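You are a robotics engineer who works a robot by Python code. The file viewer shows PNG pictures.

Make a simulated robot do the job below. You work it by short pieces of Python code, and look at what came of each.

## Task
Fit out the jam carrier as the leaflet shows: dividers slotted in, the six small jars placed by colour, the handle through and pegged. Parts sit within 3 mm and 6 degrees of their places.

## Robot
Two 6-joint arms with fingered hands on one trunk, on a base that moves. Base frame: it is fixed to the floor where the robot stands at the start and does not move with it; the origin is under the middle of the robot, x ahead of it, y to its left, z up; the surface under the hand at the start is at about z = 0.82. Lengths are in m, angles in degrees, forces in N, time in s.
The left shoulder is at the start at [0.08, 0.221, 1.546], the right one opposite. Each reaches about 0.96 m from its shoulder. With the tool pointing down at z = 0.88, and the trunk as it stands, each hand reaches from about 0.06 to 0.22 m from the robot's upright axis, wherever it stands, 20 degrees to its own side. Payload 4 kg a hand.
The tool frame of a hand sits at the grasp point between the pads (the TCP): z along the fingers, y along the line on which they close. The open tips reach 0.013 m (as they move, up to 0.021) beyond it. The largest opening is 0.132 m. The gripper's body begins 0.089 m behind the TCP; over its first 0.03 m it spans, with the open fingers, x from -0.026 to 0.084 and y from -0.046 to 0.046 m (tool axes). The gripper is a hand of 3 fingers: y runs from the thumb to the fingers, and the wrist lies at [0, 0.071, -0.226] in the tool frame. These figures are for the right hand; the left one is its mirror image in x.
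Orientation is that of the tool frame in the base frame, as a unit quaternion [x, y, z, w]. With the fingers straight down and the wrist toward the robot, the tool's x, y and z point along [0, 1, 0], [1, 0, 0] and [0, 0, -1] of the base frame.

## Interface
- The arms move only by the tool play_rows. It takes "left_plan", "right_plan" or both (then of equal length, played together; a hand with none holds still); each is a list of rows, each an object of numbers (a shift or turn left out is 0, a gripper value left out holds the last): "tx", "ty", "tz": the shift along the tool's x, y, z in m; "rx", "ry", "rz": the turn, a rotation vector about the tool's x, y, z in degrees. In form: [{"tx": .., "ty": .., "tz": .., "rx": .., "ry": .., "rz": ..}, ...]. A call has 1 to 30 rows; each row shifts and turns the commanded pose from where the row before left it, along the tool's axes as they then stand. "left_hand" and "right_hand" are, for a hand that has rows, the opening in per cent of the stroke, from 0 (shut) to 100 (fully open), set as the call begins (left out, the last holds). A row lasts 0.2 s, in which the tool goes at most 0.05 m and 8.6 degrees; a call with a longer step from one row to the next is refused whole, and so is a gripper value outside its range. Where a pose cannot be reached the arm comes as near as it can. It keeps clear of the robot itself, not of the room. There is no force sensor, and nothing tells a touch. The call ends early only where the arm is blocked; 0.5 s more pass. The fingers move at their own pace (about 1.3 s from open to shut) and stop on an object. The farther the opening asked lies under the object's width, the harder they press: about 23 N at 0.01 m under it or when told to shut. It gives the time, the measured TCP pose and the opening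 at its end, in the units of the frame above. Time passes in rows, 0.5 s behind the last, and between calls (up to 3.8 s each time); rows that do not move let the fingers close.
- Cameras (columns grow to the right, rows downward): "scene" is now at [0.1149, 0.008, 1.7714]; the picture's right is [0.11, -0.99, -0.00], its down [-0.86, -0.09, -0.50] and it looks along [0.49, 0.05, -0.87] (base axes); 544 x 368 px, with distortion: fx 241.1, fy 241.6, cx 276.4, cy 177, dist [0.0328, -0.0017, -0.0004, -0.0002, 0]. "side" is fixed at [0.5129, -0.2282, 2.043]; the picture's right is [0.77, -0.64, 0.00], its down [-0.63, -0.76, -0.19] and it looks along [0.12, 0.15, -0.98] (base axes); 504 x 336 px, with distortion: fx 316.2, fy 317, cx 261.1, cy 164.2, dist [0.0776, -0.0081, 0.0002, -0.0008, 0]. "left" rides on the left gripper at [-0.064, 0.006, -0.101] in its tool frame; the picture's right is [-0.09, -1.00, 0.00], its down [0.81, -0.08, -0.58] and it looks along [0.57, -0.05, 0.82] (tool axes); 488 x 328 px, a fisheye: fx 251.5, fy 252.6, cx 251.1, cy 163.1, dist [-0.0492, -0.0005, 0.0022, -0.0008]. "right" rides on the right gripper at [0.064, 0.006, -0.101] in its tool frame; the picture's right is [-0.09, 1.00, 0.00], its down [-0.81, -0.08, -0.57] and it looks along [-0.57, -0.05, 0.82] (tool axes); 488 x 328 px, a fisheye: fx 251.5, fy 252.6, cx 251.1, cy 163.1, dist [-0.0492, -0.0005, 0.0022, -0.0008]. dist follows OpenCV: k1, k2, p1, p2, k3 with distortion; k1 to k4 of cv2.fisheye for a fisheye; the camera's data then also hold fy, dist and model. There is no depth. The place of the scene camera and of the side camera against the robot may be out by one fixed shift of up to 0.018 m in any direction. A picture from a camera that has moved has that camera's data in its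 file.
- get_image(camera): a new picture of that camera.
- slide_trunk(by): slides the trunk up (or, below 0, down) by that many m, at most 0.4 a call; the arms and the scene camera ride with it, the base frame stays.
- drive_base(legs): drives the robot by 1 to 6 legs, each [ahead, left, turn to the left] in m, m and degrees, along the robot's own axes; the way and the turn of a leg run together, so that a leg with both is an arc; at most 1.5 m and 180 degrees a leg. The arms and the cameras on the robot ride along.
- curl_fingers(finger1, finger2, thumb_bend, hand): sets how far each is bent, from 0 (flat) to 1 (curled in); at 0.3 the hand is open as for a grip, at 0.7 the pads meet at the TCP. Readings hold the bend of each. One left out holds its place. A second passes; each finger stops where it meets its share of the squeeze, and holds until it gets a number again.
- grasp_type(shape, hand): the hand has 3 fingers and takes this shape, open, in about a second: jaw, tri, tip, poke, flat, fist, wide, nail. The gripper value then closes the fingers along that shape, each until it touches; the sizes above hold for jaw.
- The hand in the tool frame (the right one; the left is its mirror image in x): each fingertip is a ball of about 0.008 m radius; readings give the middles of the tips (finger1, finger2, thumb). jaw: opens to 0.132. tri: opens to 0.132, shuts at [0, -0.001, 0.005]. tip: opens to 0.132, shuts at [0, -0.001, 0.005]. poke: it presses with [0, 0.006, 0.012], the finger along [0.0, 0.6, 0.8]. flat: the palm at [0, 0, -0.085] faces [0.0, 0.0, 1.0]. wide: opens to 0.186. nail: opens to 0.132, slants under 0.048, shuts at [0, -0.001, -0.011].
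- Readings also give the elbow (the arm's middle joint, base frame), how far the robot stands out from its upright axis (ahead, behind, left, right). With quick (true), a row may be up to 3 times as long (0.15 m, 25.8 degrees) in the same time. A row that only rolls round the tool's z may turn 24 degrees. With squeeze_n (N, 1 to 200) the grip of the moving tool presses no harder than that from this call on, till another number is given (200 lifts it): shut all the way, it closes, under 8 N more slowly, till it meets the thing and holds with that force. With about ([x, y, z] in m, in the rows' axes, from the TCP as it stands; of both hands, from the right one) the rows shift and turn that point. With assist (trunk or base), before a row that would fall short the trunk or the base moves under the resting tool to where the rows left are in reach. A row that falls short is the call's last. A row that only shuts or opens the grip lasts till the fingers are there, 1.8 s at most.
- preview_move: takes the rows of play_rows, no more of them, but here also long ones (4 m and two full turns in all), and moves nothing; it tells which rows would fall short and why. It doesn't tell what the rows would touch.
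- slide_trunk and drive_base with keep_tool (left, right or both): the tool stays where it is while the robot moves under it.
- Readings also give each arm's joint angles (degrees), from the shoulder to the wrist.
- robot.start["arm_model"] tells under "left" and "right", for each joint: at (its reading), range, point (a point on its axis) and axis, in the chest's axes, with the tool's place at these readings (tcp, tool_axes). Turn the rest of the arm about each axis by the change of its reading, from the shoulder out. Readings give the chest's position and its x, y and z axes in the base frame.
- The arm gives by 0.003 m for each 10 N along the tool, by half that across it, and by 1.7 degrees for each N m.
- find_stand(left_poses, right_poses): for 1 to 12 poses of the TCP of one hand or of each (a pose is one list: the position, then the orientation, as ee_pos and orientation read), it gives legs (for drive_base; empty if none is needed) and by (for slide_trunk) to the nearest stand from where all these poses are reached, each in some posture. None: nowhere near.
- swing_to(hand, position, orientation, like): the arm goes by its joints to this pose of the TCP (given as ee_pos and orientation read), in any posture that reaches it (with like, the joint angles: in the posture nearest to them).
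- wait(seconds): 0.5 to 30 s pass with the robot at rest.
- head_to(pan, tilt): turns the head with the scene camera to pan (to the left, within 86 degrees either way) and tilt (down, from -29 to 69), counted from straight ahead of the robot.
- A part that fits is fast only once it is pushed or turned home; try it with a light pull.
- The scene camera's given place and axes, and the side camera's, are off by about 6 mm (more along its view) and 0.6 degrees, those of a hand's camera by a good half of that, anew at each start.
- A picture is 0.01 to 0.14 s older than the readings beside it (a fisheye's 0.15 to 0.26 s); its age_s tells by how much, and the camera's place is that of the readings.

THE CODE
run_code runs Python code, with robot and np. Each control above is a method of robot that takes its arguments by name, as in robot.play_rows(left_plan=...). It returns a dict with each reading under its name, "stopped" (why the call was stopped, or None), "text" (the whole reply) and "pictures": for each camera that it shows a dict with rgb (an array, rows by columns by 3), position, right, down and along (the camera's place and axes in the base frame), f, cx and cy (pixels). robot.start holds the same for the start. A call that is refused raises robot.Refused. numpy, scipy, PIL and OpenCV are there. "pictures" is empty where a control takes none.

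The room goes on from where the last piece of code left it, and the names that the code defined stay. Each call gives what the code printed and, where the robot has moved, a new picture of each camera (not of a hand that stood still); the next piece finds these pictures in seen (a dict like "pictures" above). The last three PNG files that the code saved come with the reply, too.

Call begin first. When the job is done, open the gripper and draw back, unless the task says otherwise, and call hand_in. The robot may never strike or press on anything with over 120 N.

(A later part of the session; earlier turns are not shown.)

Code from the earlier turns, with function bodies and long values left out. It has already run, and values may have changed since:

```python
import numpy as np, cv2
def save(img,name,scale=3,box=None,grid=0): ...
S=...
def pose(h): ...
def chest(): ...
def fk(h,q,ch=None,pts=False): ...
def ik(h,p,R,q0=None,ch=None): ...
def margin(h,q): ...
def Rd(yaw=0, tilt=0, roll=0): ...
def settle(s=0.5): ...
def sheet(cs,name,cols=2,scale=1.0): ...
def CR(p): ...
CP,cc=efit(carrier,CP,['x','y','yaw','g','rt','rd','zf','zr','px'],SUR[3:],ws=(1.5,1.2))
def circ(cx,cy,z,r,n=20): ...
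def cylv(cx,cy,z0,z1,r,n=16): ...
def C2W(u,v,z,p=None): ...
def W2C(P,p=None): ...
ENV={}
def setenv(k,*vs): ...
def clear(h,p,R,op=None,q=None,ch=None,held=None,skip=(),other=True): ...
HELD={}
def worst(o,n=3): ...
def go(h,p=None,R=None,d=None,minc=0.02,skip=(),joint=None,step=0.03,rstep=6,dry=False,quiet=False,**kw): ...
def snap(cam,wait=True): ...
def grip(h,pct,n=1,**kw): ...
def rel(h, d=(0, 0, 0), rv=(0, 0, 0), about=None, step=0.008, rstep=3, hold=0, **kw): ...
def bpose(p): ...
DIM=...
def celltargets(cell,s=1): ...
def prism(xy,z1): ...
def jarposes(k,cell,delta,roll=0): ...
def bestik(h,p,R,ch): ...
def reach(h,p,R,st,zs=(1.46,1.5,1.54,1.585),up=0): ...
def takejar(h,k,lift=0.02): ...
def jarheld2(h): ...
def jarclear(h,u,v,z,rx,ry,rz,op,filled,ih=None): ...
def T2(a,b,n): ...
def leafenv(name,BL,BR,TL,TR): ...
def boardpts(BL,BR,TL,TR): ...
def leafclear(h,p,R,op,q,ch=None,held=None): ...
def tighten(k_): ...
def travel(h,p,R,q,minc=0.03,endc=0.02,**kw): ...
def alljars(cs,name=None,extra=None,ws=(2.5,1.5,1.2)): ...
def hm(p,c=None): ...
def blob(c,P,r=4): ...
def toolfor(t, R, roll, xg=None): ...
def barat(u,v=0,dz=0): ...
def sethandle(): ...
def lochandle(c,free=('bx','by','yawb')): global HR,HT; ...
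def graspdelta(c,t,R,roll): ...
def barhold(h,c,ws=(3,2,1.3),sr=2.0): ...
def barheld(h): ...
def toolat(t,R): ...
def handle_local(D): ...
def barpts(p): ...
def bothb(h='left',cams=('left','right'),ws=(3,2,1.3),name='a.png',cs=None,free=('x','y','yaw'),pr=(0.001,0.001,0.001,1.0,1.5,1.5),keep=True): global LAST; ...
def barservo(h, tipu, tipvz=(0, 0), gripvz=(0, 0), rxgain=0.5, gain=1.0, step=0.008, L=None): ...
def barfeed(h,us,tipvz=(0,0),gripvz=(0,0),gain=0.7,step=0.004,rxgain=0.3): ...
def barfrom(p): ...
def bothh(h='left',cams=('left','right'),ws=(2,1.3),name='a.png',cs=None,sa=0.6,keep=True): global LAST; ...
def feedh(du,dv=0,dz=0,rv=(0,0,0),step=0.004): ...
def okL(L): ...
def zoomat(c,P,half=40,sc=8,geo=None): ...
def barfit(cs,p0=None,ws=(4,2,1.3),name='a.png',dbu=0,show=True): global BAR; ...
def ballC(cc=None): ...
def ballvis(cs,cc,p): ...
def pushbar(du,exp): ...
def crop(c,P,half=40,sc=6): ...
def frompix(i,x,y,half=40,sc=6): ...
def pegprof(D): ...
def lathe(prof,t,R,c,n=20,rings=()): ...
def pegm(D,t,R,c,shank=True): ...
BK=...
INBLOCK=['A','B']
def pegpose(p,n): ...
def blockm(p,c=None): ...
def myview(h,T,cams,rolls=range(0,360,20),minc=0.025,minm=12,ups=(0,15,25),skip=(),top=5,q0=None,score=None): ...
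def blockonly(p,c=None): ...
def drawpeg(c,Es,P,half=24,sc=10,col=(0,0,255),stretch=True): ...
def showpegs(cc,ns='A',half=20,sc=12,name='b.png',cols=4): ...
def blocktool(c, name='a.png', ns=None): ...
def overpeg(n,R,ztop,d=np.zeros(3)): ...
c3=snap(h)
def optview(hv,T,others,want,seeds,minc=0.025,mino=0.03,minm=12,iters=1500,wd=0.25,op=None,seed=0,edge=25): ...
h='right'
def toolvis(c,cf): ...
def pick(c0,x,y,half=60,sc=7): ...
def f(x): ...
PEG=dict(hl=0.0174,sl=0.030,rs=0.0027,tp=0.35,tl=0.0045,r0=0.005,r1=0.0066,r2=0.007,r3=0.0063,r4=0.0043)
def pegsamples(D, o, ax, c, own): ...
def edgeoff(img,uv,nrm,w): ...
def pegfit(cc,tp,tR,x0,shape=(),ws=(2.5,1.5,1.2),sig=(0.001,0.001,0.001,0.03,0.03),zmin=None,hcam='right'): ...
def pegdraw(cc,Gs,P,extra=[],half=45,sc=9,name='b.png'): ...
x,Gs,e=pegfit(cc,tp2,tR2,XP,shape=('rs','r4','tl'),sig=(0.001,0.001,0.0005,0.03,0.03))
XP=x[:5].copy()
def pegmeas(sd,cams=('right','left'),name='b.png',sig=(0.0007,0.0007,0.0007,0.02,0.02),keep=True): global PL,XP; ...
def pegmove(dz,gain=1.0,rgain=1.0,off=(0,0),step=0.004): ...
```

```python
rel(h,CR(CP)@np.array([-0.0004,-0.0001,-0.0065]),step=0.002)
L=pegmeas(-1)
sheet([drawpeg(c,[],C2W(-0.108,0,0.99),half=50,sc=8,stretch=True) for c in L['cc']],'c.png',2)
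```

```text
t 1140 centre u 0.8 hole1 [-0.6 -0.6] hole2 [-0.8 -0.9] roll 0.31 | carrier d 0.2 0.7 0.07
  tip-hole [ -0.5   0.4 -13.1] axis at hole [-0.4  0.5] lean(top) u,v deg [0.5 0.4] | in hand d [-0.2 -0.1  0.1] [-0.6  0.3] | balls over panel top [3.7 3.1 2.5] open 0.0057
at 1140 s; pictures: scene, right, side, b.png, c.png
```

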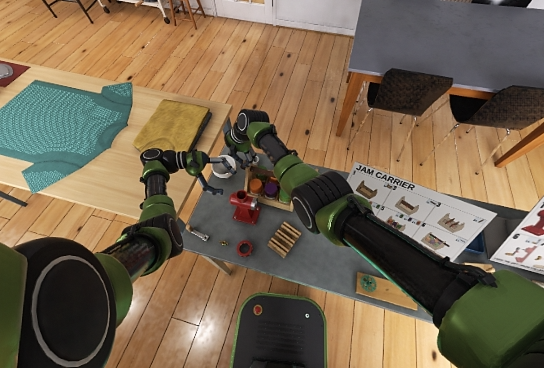

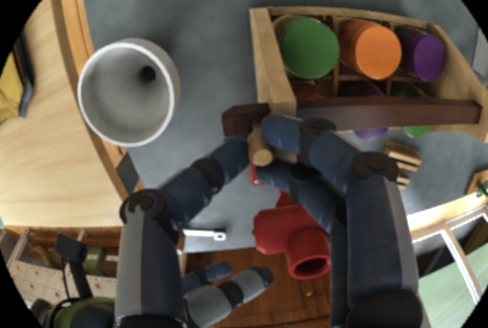

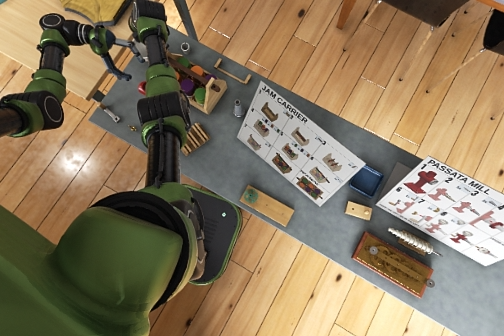

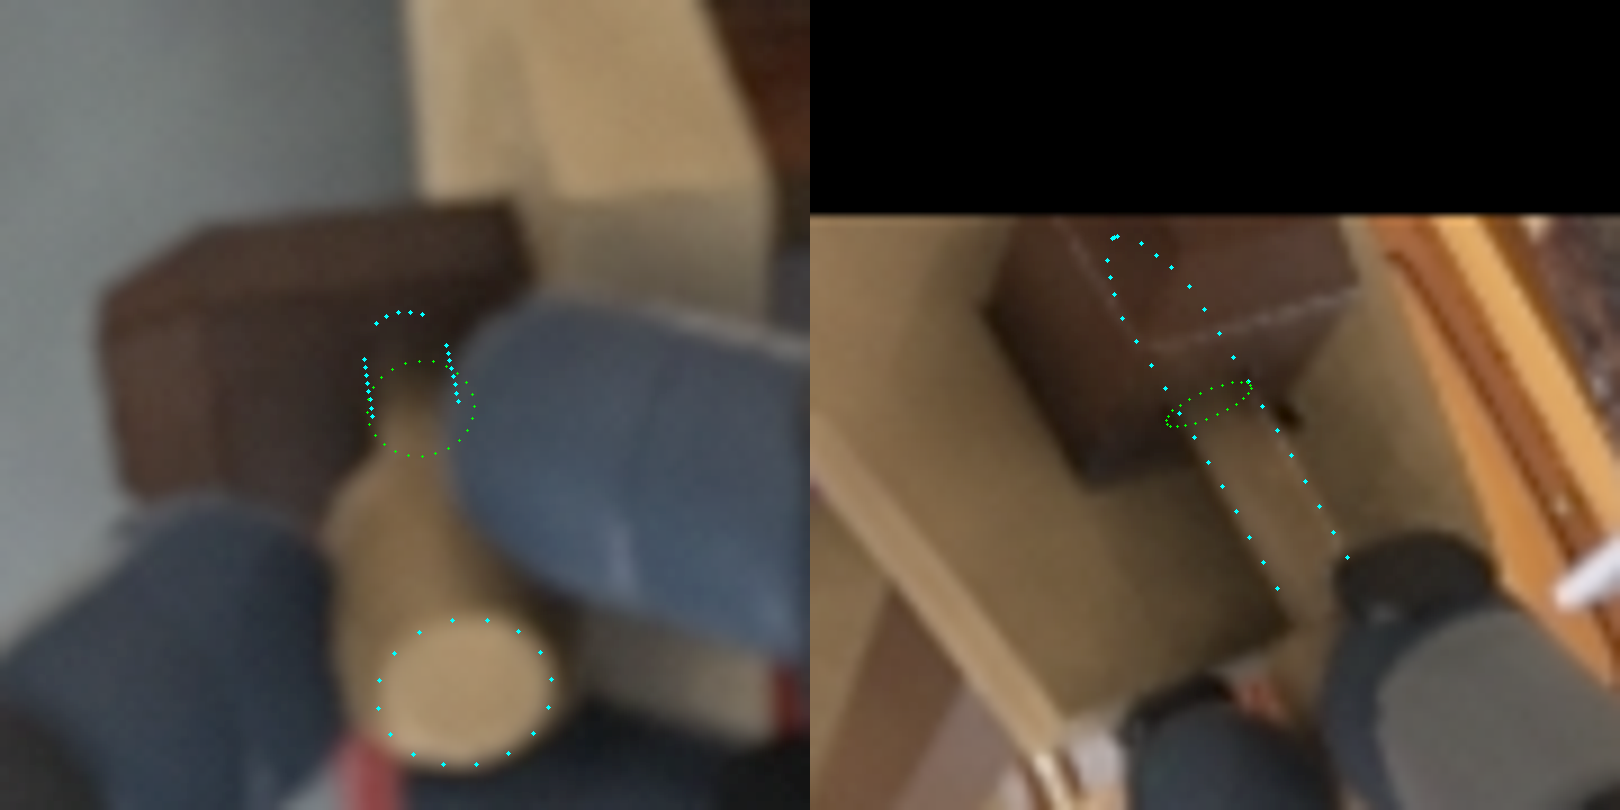

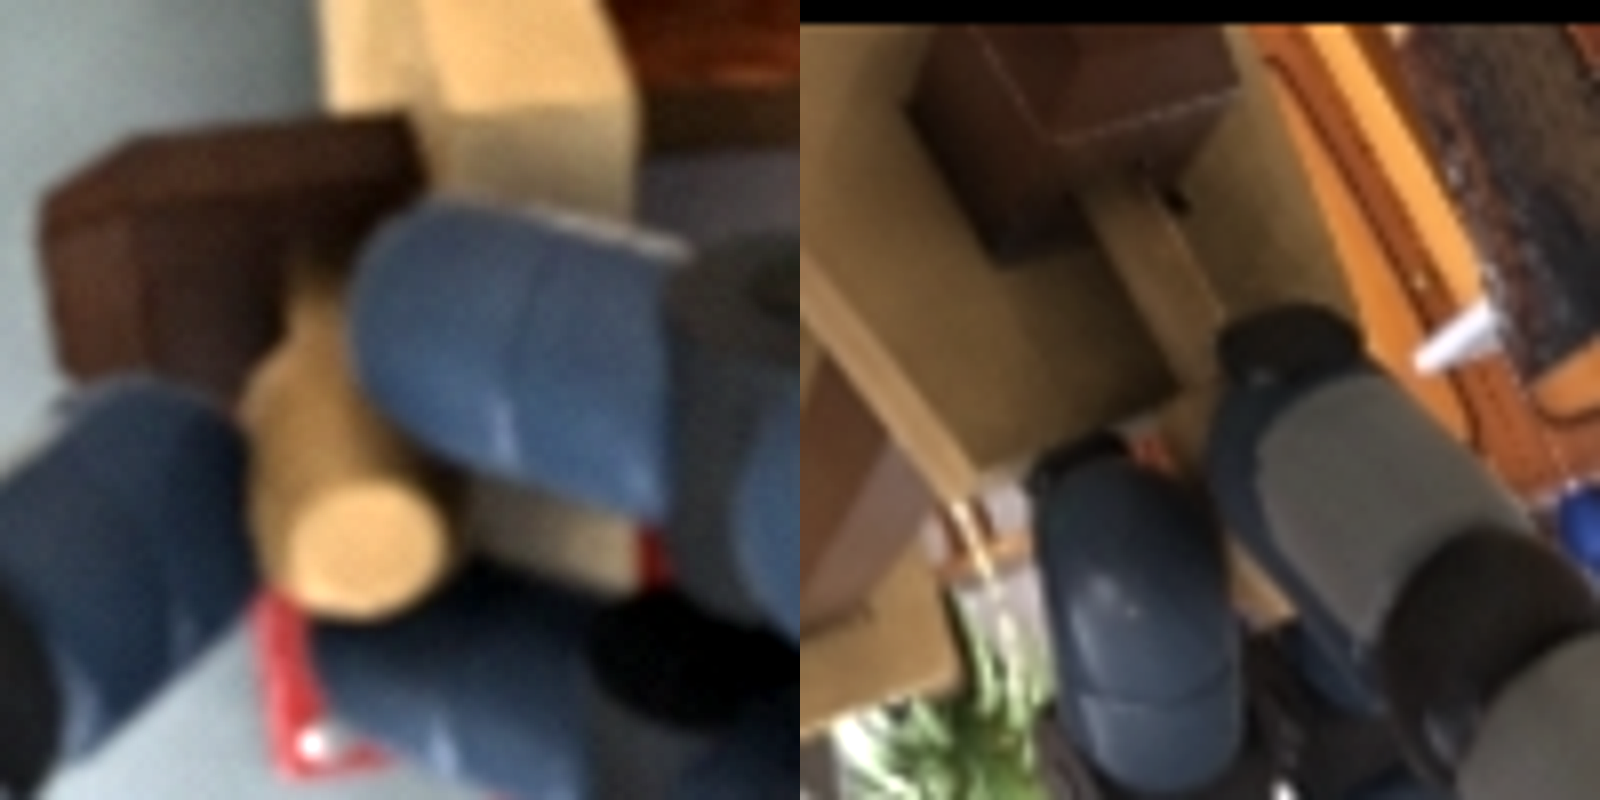

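```python
grip(h,14,5); HELD.pop('right',None)
rel(h,np.array([0,0,0.012]),step=0.004)
settle(); cs=[snap(k_,False) for k_ in ('right','left')]
p,cc=barfit(cs,name=None,ws=(2.5,1.5,1.2))
def seated(p,sd,c,dz=0):
    t,R=bpose(p); o=t+R@[sd*0.1126,0,dz]; return pegm(PEG,o,R,c,shank=False)[0]+circ(*(o+[0,0,PEG['hl']]),PEG['r4'],12)
sheet([drawpeg(c,seated(p,-1,c),C2W(-0.1126,0,0.982),half=45,sc=9,stretch=True,col=(0,255,255)) for c in cc],'c.png',2)
```

```text
t 1143 centre u 0.9 hole1 [-0.5 -0.5] hole2 [-0.6 -0.8] roll 0.27 | carrier d -0.1 0.4 0.05
at 1143 s; pictures: scene, right, side, c.png
```

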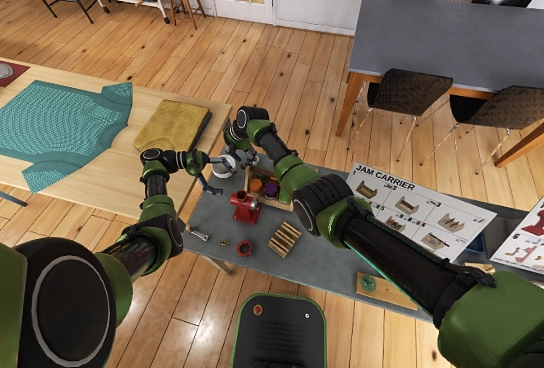

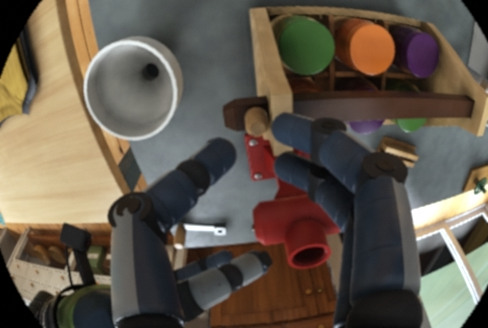

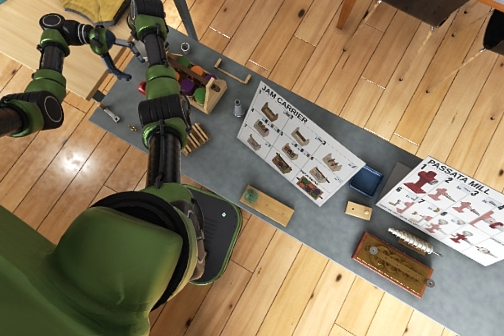

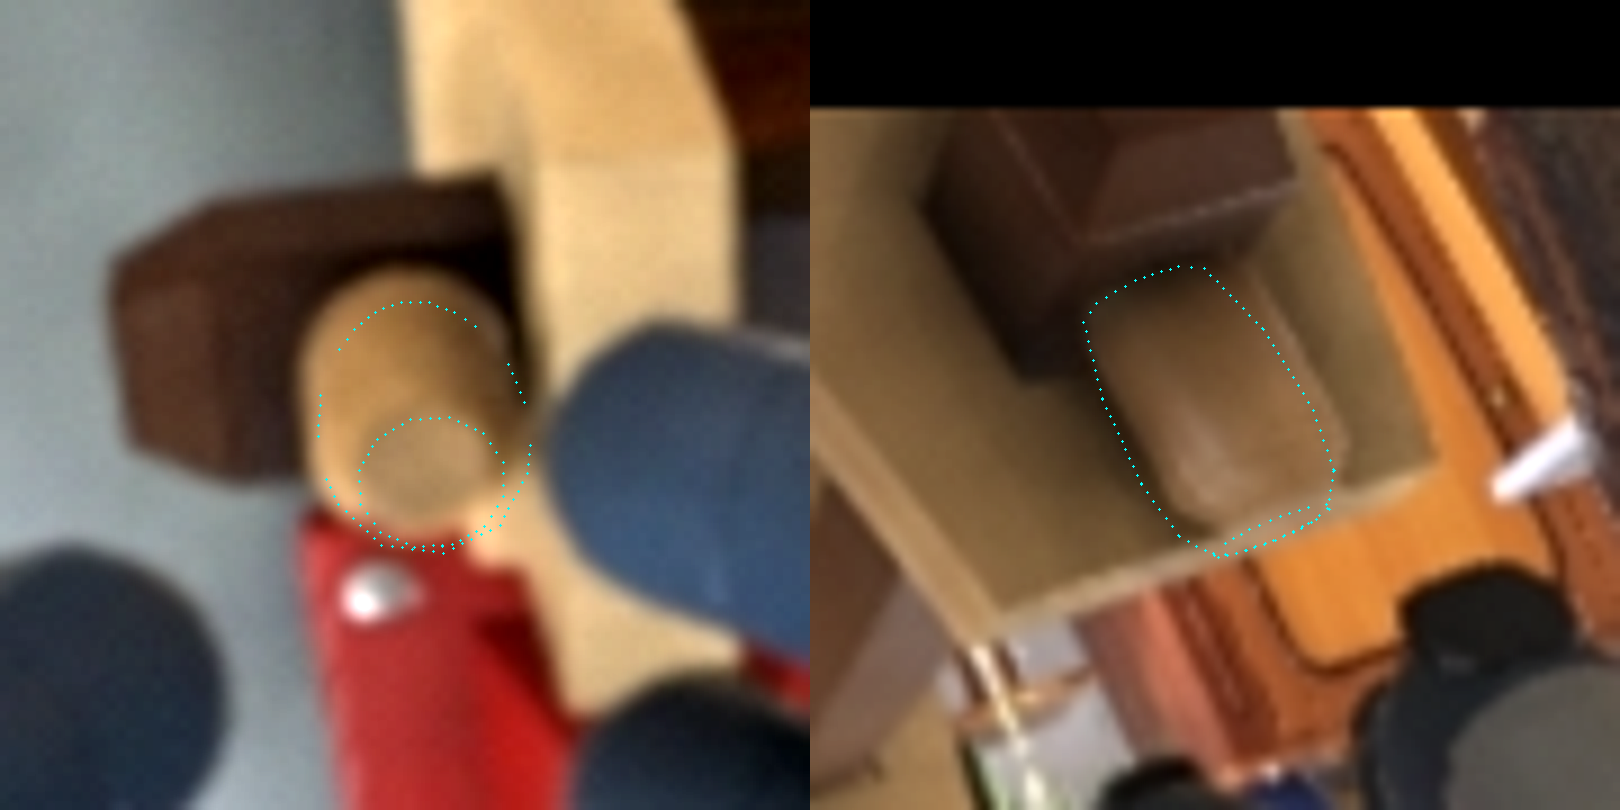

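```python
HT,HR=bpose(p); HT=C2W(*W2C(HT,p)); HR=CR(CP)@CR(p).T@HR; sethandle()
setenv('pegL',cylv(*C2W(-0.1117,0,0)[:2],0.94,0.991,0.0075))
tp,tR=pose(h); go(h,tp+[0,0,0.06],tR,minc=0.005)
grip(h,26,3)
Rg=Rd(105)
P=overpeg('B',Rg,0.11)
m_,q=bestik(h,P,Rg,chest()); print(m_,q.round(),worst(clear(h,P,Rg,None,q)))
for dz in (0.05,0.018,-0.003):
    P2=overpeg('B',Rg,dz); q2,e=ik(h,P2,Rg,q); print(q2.round(),worst(clear(h,P2,Rg,None,q2,None,None,('pegB',)),4))
```

```text
right t 1144 [0.6163 0.4783 1.0754] err [-1.4 -0.2  1.5] 0.1 deg q [-34.  45.   0.  51.  27. -69. 132.] m 34 err 0 | pegL:ttip 10 carrier:ftip 13 handle:ftip 29
44.58949258036132 [  55.   18.    0.   78.  -31.  -70. -127.] gearbox:thumb 49 leaflet:finger 76 screw:ftip 76
[  55.   19.    0.   66.  -34.  -62. -120.] tray:ftip 41 screw:thumb 44 gearbox:ttip 47 leaflet:arm 55
[  55.   21.    0.   58.  -36.  -56. -116.] gearbox:palm 29 pegblock:ftip 30 screw:thumb 37 tray:finger 39
[  55.   22.    0.   52.  -38.  -53. -113.] pegblock:ftip 9 leaflet:arm 29 gearbox:palm 29 table:ftip 31
at 1145 s; pictures: scene, right, side
```

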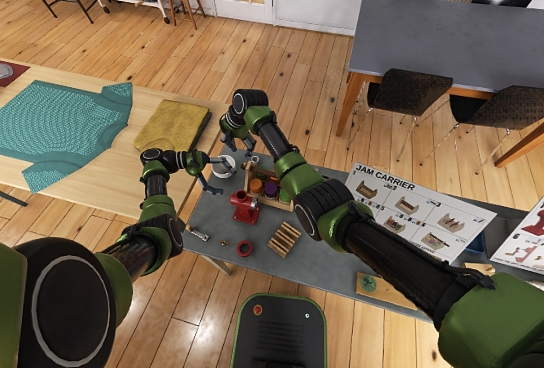

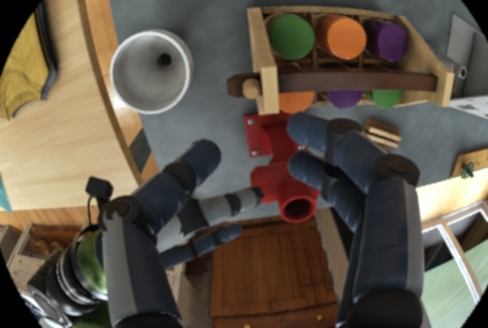

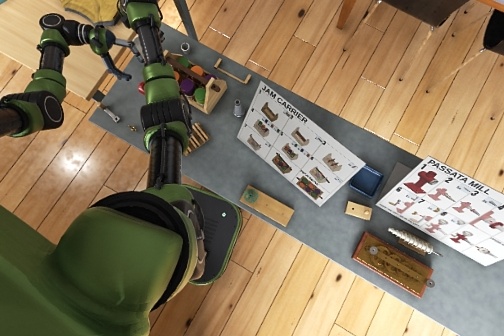

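```python
travel(h,P,Rg,q)
c=snap(h); d=blocktool(c,None)
go(h,overpeg('B',Rg,0.02,d),Rg,minc=0.008,step=0.015)
PEGfull=dict(PEG); BK['Bz']=0.875-PEG['hl']
c=snap(h); d=blocktool(c); print(S['right_opening'],S['right_fingertips'])
```

```text
right t 1156 [ 0.8285 -0.4303  0.9797] err [-0.3  1.1  0.3] 0.2 deg q [  55.   18.    0.   78.  -31.  -71. -127.] m 27 err 0 | gearbox:thumb 49 leaflet:finger 76 screw:ftip 76
block seen off by [-0.2 -0.9 -0.2]
B top in tool [ -0.    1.  110.3]
right t 1160 [ 0.8259 -0.4309  0.8884] err [-2.8  1.4 -0.8] 0.2 deg q [  55.   20.    0.   59.  -36.  -57. -117.] m 44 err 0 | pegB:ftip 10 gearbox:palm 28 pegblock:ftip 32
block seen off by [0.3 0.2 0.1]
B top in tool [-2.6  1.2 12.6]
0.0353 [[0.0118, 0.0253, 0.0044], [-0.0119, 0.0241, 0.0046], [-0.0001, -0.0264, 0.0034]]
at 1160 s; pictures: scene, right, side, a.png
```

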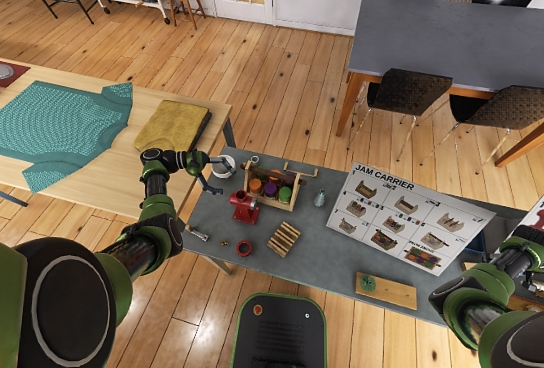

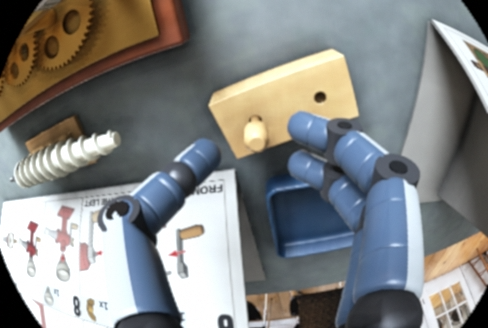

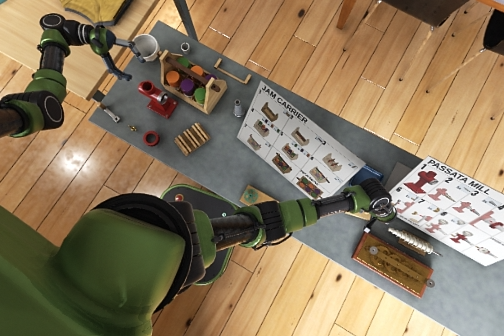

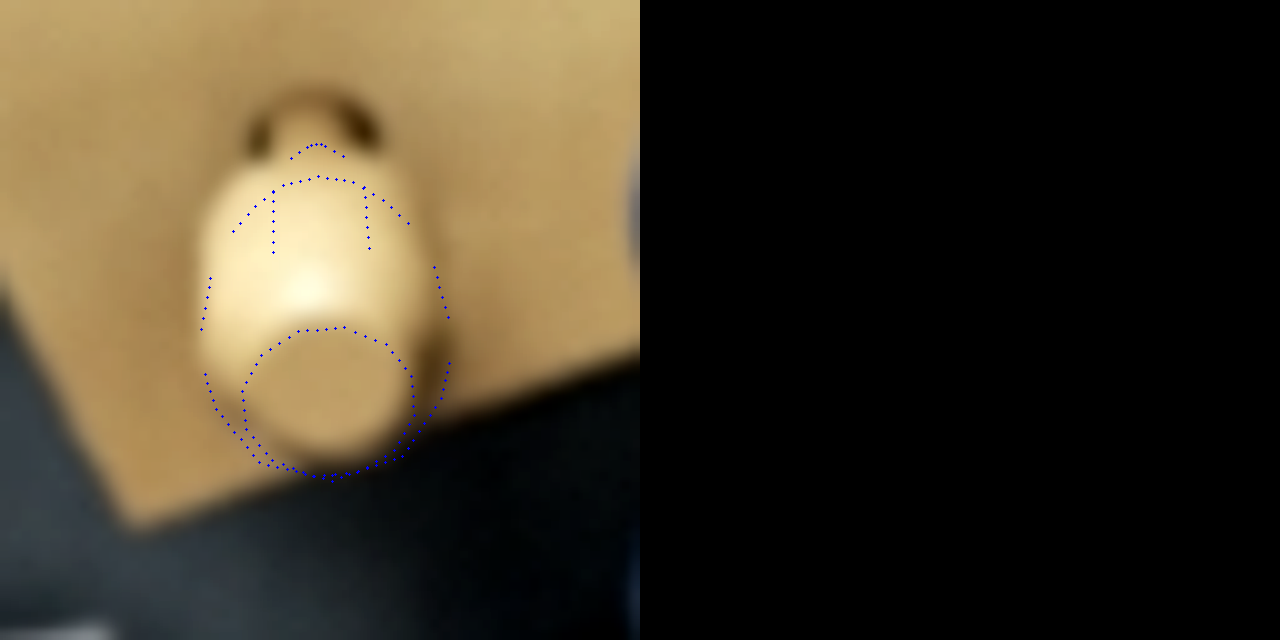

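```python
tp,tR=pose(h)
rel(h,tR@np.array([-0.003,-0.0018,0.006]),step=0.004)
rel(h,tR@np.array([0,0,0.0096]),step=0.004)
c=snap(h); d=blocktool(c,'b.png')
```

```text
block seen off by [ 0.9 -0.2 -0.2]
B top in tool [ 0.4  3.3 -1.6]
at 1163 s; pictures: scene, right, side, b.png
```

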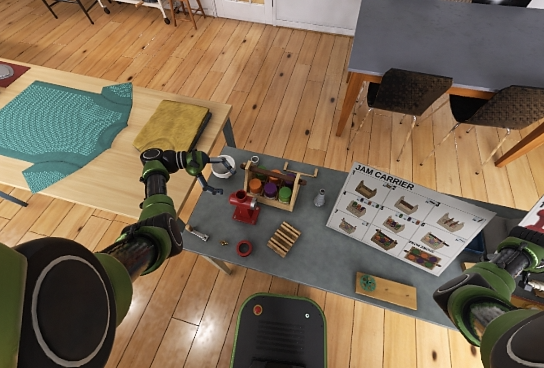

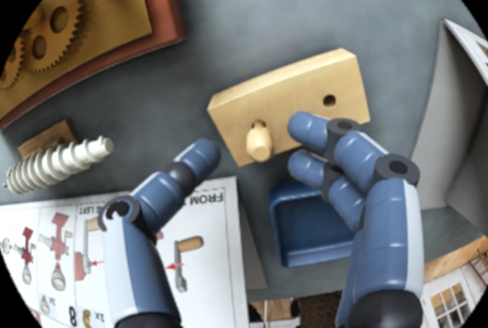

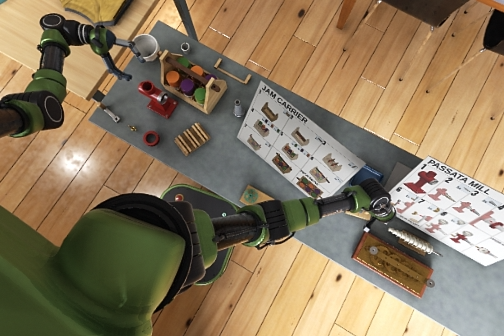

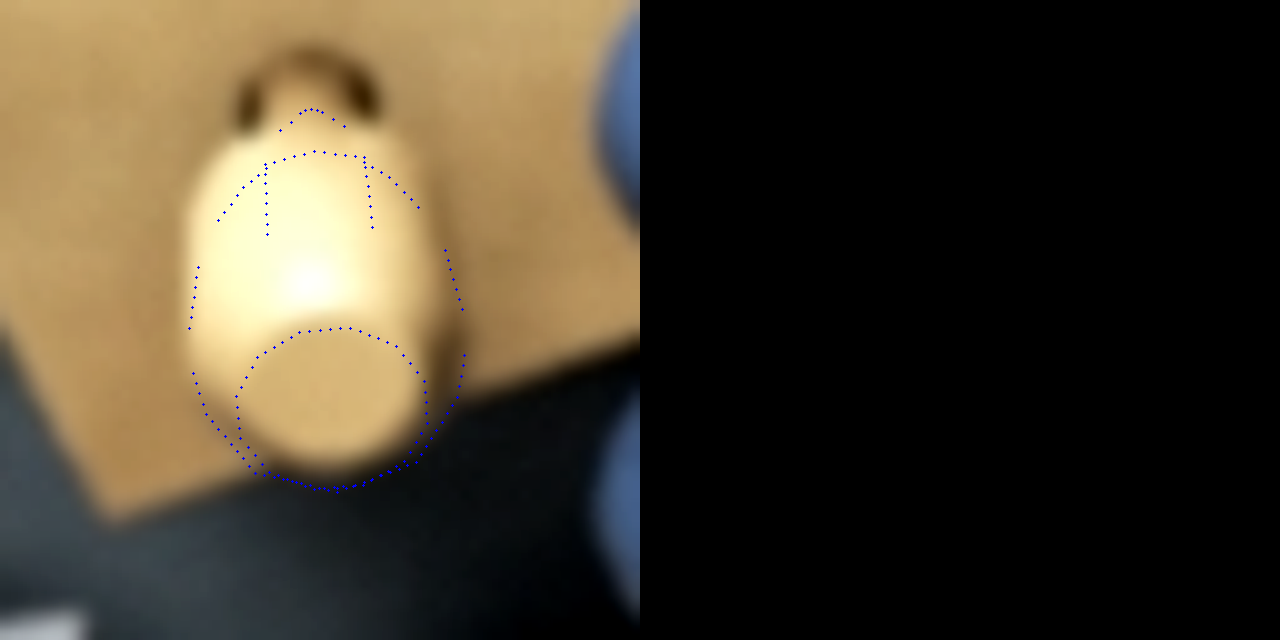

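```python
tp,tR=pose(h)
rel(h,tR@np.array([0,0,0.0015]),step=0.004)
grip(h,0,10,squeeze_n=7)
print(S['right_opening'],S['right_fingertips'])
c0=snap(h); d=blocktool(c0,None)
rel(h,np.array([0,0,0.010]),step=0.003)
print(S['right_opening'],S['right_fingertips'])
c1=snap(h); d=blocktool(c1,None)
sheet([save(c,None,7,(215,70,305,180)) for c in (c0,c1,c3)],'b.png',3)
```

```text
0.0032 [[0.0127, 0.0087, 0.0051], [-0.0118, 0.0081, 0.0051], [0.0004, -0.009, 0.0039]]
block seen off by [ 1.2  0.5 -0.3]
B top in tool [ 0.2  3.5 -3.5]
0.0032 [[0.0127, 0.0087, 0.0051], [-0.0118, 0.0081, 0.0051], [0.0004, -0.009, 0.0039]]
block seen off by [ 1.3  0.9 -1. ]
B top in tool [0.7 3.5 6.7]
at 1169 s; pictures: scene, right, side, b.png
```

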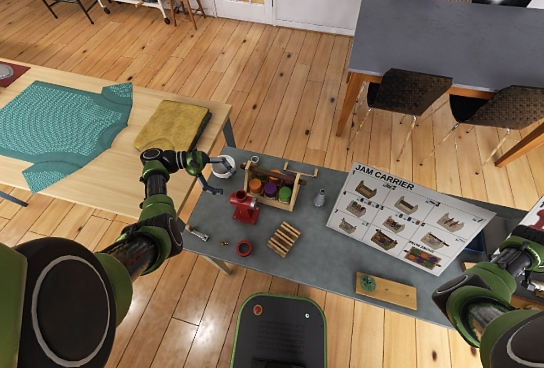

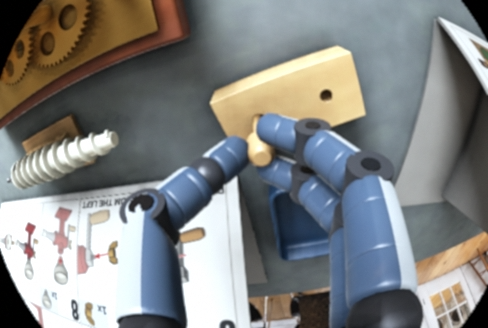

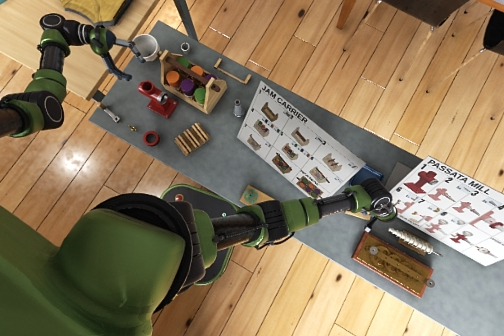

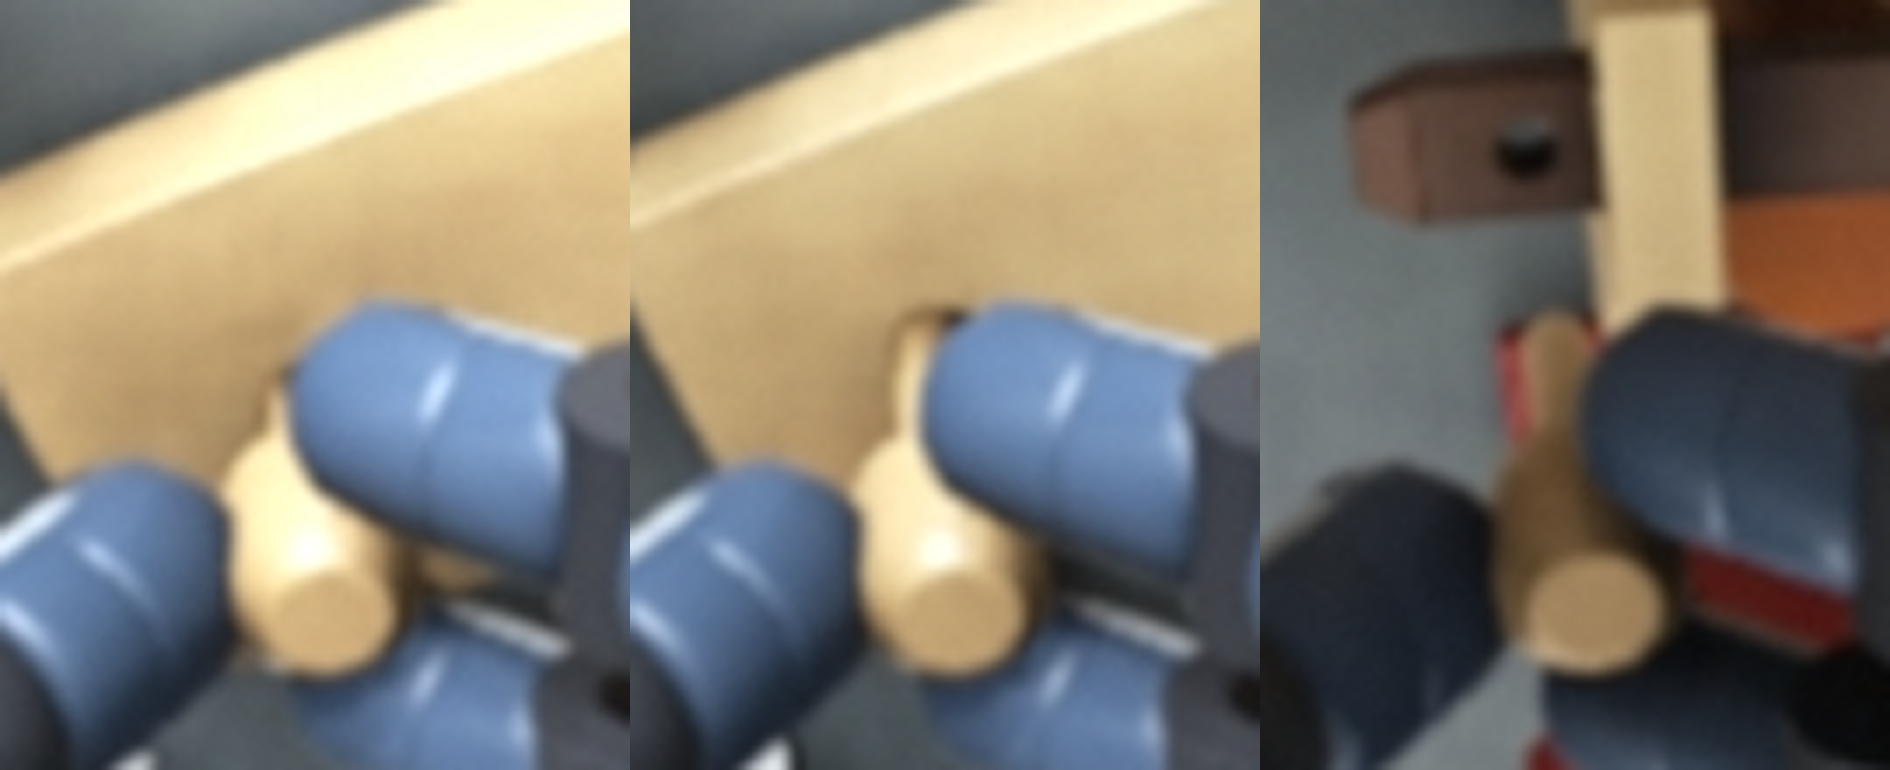

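```python
rel(h,np.array([0,0,0.022]),step=0.005)
INBLOCK.remove('B'); ENV.pop('pegB')
HELD[h]=(np.array([[0.001,0.003,z] for z in (0.005,0.015,0.025,0.035,0.043)]),np.array([0.007,0.007,0.004,0.004,0.004]))
tp,tR=pose(h)
go(h,tp+[0,0,0.10],Rg,minc=0.004)
c2=snap(h); print(S['right_opening'],S['right_fingertips']); d=blocktool(c2,None)
sheet([save(c,None,8,(215,70,305,180)) for c in (c1,c2)],'b.png',2)
Rr=Rd(198.1); oth=[]
for z in (1.07,1.03,0.998):
    P=C2W(0.1126,0,z); q,e=ik('right',P,Rr,[-10,15,0,80,-25,-70,-140]); oth.append((P,Rr,q,0.03)); print(q.round(),round(e,2),margin(h,q),worst(clear(h,P,Rr,None,q)))
T=np.array([C2W(0.1126,0,z) for z in (0.976,0.985,1.0,1.02)])
res=optview('left',T,oth,CR(CP)@[0.1,-1,0.3],[[-20,20,0,70,30,-70,150],[-20,25,0,60,0,-80,0],[-10,20,0,60,60,-90,90],[-20,20,0,70,-40,-90,-120],[-30,20,0,80,0,-90,60],[-30,10,0,90,-30,-100,-40]],iters=1500,edge=45)
```

```text
right t 1172 [ 0.8316 -0.4296  1.0025] err [0.1 1.  0. ] 0.2 deg q [  55.   18.    0.   81.  -31.  -74. -128.] m 41 err 0 | pegblock:held 11 table:held 34 gearbox:ttip 38
0.0032 [[0.0127, 0.0087, 0.0051], [-0.0118, 0.0081, 0.0051], [0.0004, -0.009, 0.0039]]
block seen off by [ 0.6  0.1 -0.4]
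[ -26.   16.    0.   96.  -24.  -80. -144.] 0.0 27.536075469356234 carrier:ftip 69 handle:ftip 84 leaflet:ftip 126
[ -26.   14.    0.   92.  -24.  -74. -142.] 0.0 30.169959373387 carrier:ftip 29 handle:ftip 44 cone:ftip 92
[ -26.   14.    0.   87.  -25.  -70. -140.] 0.0 32.433585897176215 carrier:ftip -3 handle:ftip 12 cone:ftip 60
J 51.6 d 0.286 ang 91 cam [-0.07   0.053  1.209] uv [294. 195.] q [-12.  26.   0.  90.  12. -90. 160.] other 30 carrier:ttip 105 pegL:ttip 108 handle:ttip 120
J 45.1 d 0.169 ang 83 cam [-0.033 -0.011  1.08 ] uv [130.  50.] q [-10.  36.   0.  52.  -7. -89. -96.] other 33 carrier:ftip 26 handle:ftip 30 jin0:ttip 47
J 45.8 d 0.187 ang 79 cam [-0.064 -0.043  1.039] uv [455. 127.] q [  2.  19.   0.  71.  62. -96. 157.] other 30 pegL:cam 39 carrier:cam 42 mill:finger 51
J 44.4 d 0.199 ang 68 cam [-0.034 -0.055  1.117] uv [122.  52.] q [ -12.   25.    0.   77.  -18. -102.  -86.] other 31 carrier:thumb 25 handle:ttip 27 pegL:thumb 31
J 24.3 d 0.179 ang 26 cam [ 0.16  -0.171  0.973] uv [82. 72.] q [-39.  -9.   0.  93. -15. -73.  34.] other 30 carrier:ftip 29 rack:ttip 30 jin5:ftip 34
J 42.1 d 0.172 ang 69 cam [-0.036 -0.059  1.059] uv [108.  79.] q [-12.  13.   0.  87. -13. -72. -93.] other 31 carrier:thumb 25 handle:thumb 26 pegL:thumb 42
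at 1173 s; pictures: scene, right, side, b.png
```

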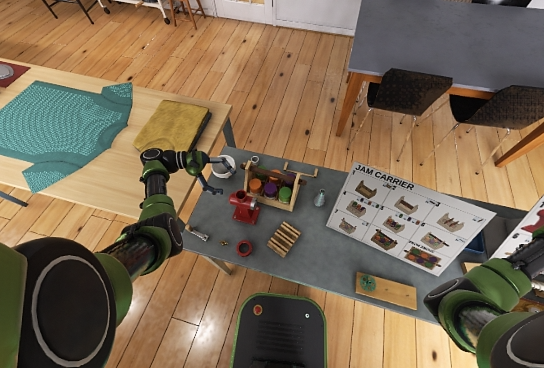

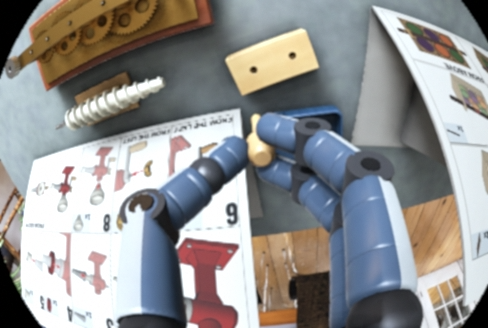

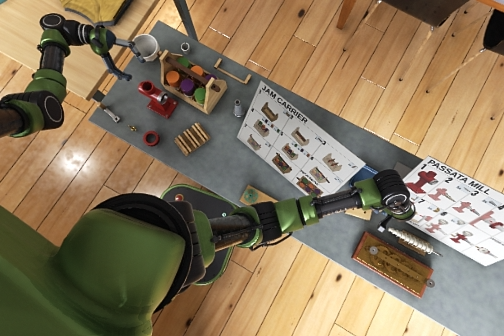

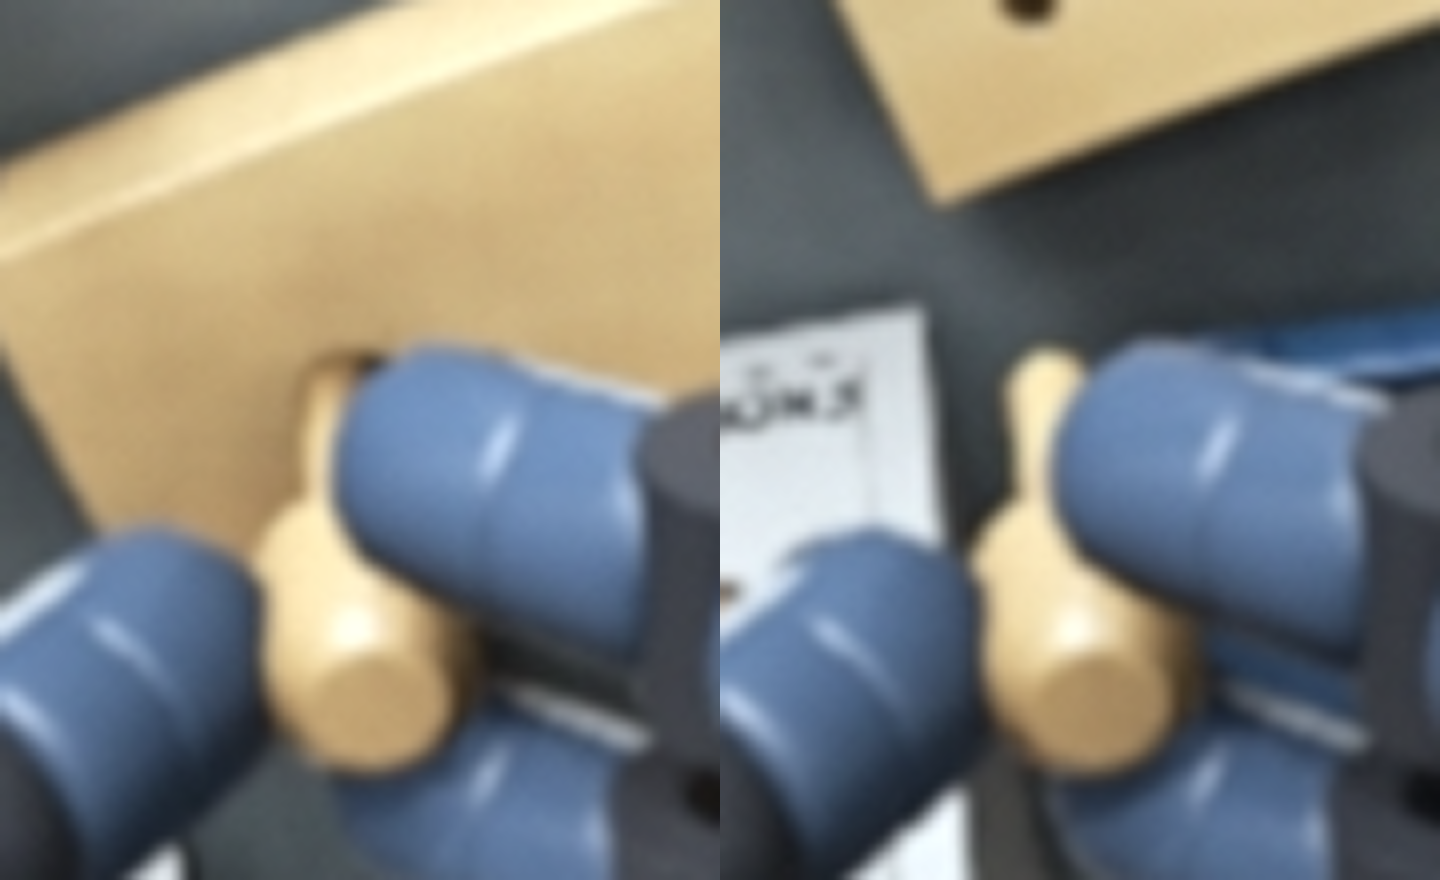

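```python
q0=res[0][1]
res2=[]
for sd_ in range(2):
    res2+=optview('left',T,oth,CR(CP)@[0.15,-1,0.25],[q0,q0+[0,5,0,-10,10,0,-20],q0+[0,0,0,0,-10,-10,30]],iters=1500,edge=50,mino=0.04,minc=0.03,seed=sd_,wd=0.2)
res2.sort(key=lambda a:a[0]); print(res2[0])
```

```text
J 24.0 d 0.191 ang 25 cam [ 0.135 -0.186  0.96 ] uv [82. 63.] q [-39. -11.   0.  94. -24. -73.  30.] other 40 rack:ttip 34 jin5:ftip 35 carrier:ftip 37
J 25.9 d 0.191 ang 34 cam [ 0.127 -0.179  0.93 ] uv [79. 72.] q [-45.  -8.   0.  84. -44. -77.  40.] other 40 carrier:ftip 33 jin5:ftip 35 mill:thumb 37
J 24.1 d 0.216 ang 13 cam [ 0.144 -0.213  0.999] uv [168.  61.] q [-42. -18.   0. 104. -26. -68.  28.] other 41 carrier:ttip 55 in1:ttip 63 jin5:ttip 64
J 24.4 d 0.191 ang 26 cam [ 0.114 -0.188  0.958] uv [66. 94.] q [-37. -10.   0.  94. -30. -80.  16.] other 40 carrier:ftip 31 jin5:ftip 31 mill:thumb 32
J 20.8 d 0.199 ang 4 cam [ 0.127 -0.193  1.043] uv [298.  77.] q [-33. -19.   0.  87. 115.  -7. -60.] other 41 jin5:ttip 49 carrier:ttip 50 mill:finger 56
J 22.8 d 0.217 ang 5 cam [ 0.132 -0.213  1.031] uv [327.  56.] q [-41. -24.   0. 106. -49. -43.  35.] other 40 mill:thumb 68 carrier:ttip 70 handle:ttip 81
(np.float64(20.762494232339964), array([-32.6824, -18.9637,   0.    ,  86.8959, 114.7099,  -6.7518, -59.9207]))
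at 1173 s; pictures: none, as the robot has not moved
```

```python
qv=[r_[1] for r_ in res2 if abs(r_[1][1]+11)<1.0 and abs(r_[1][6]-30)<2][0]; print(qv.round())
pv_,Rv=fk('left',qv)
travel('left',pv_,Rv,qv,minc=0.03,endc=0.02)
```

```text
[-39. -11.   0.  94. -24. -73.  30.]
left t 1185 [0.5742 0.282  0.9278] err [ 1.5 -0.5  0.7] 0.2 deg q [-39. -12.   0.  94. -24. -73.  29.] m 36 err 0 | rack:ttip 34 jin5:ftip 35 carrier:ftip 37
at 1185 s; pictures: scene, left, side
```

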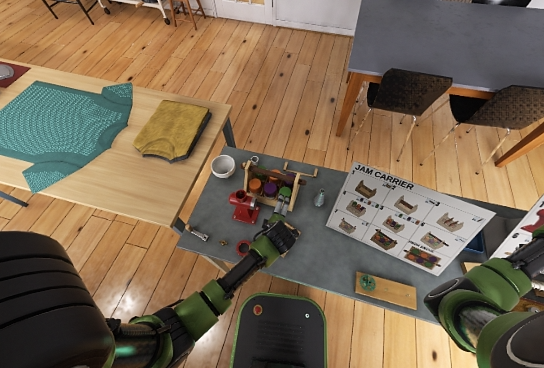

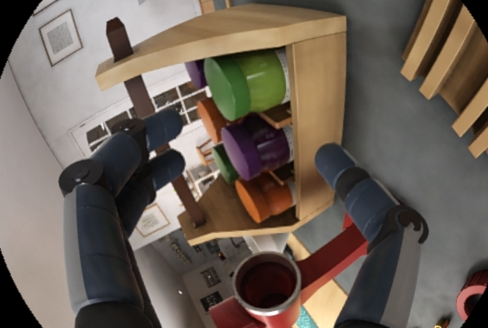

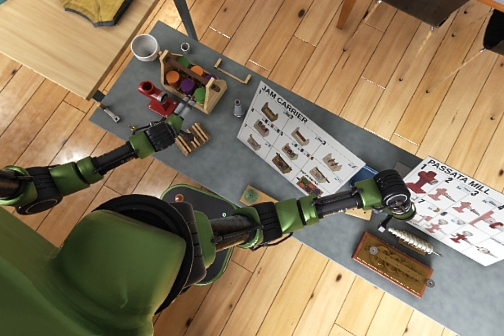

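```python
h='right'
P=C2W(0.1135,0.003,1.065); q,e=ik(h,P,Rr,[-26,16,0,96,-24,-80,-144]); print(q.round(),worst(clear(h,P,Rr,None,q,None,HELD[h])))
travel(h,P,Rr,q)
print(S['right_opening'],S['right_fingertips'])
settle(); cs=[snap(k_,False) for k_ in ('right','left')]
p,cc=barfit(cs,name='a.png',ws=(3,2,1.3)); tp2,tR2=toolvis(cs[0],cc[0])
XP=np.array([0.0006,0.003,0.0128,0,-0.02])
x,Gs,e=pegfit(cc,tp2,tR2,XP,ws=(4,2.5,1.5,1.2),sig=(0.001,0.001,0.001,0.05,0.05)); print(x.round(4),e)
pegdraw(cc,Gs,tp2+tR2@[0,0.003,0.022])
```

```text
[ -26.   16.    0.   95.  -24.  -79. -144.] carrier:held 30 handle:held 45 other:arm/arm 54
right t 1193 [0.6932 0.2582 1.0654] err [ 0.8 -3.2  0.4] 0.5 deg q [ -26.   16.    0.   96.  -24.  -79. -145.] m 22 err 0 | carrier:held 30 handle:held 45 other:arm/arm 55
0.0026 [[0.0127, 0.0087, 0.0051], [-0.0118, 0.0081, 0.0051], [0.0004, -0.009, 0.0039]]
t 1193 centre u 0.3 hole1 [-0.2 -0.8] hole2 [-0.3 -0.9] roll -0.11 | carrier d 0.4 -1.0 0.10
[ 0.0005  0.0025  0.0132  0.0279 -0.0703] 0.07715017980668182
at 1193 s; pictures: scene, right, side, a.png, b.png
```

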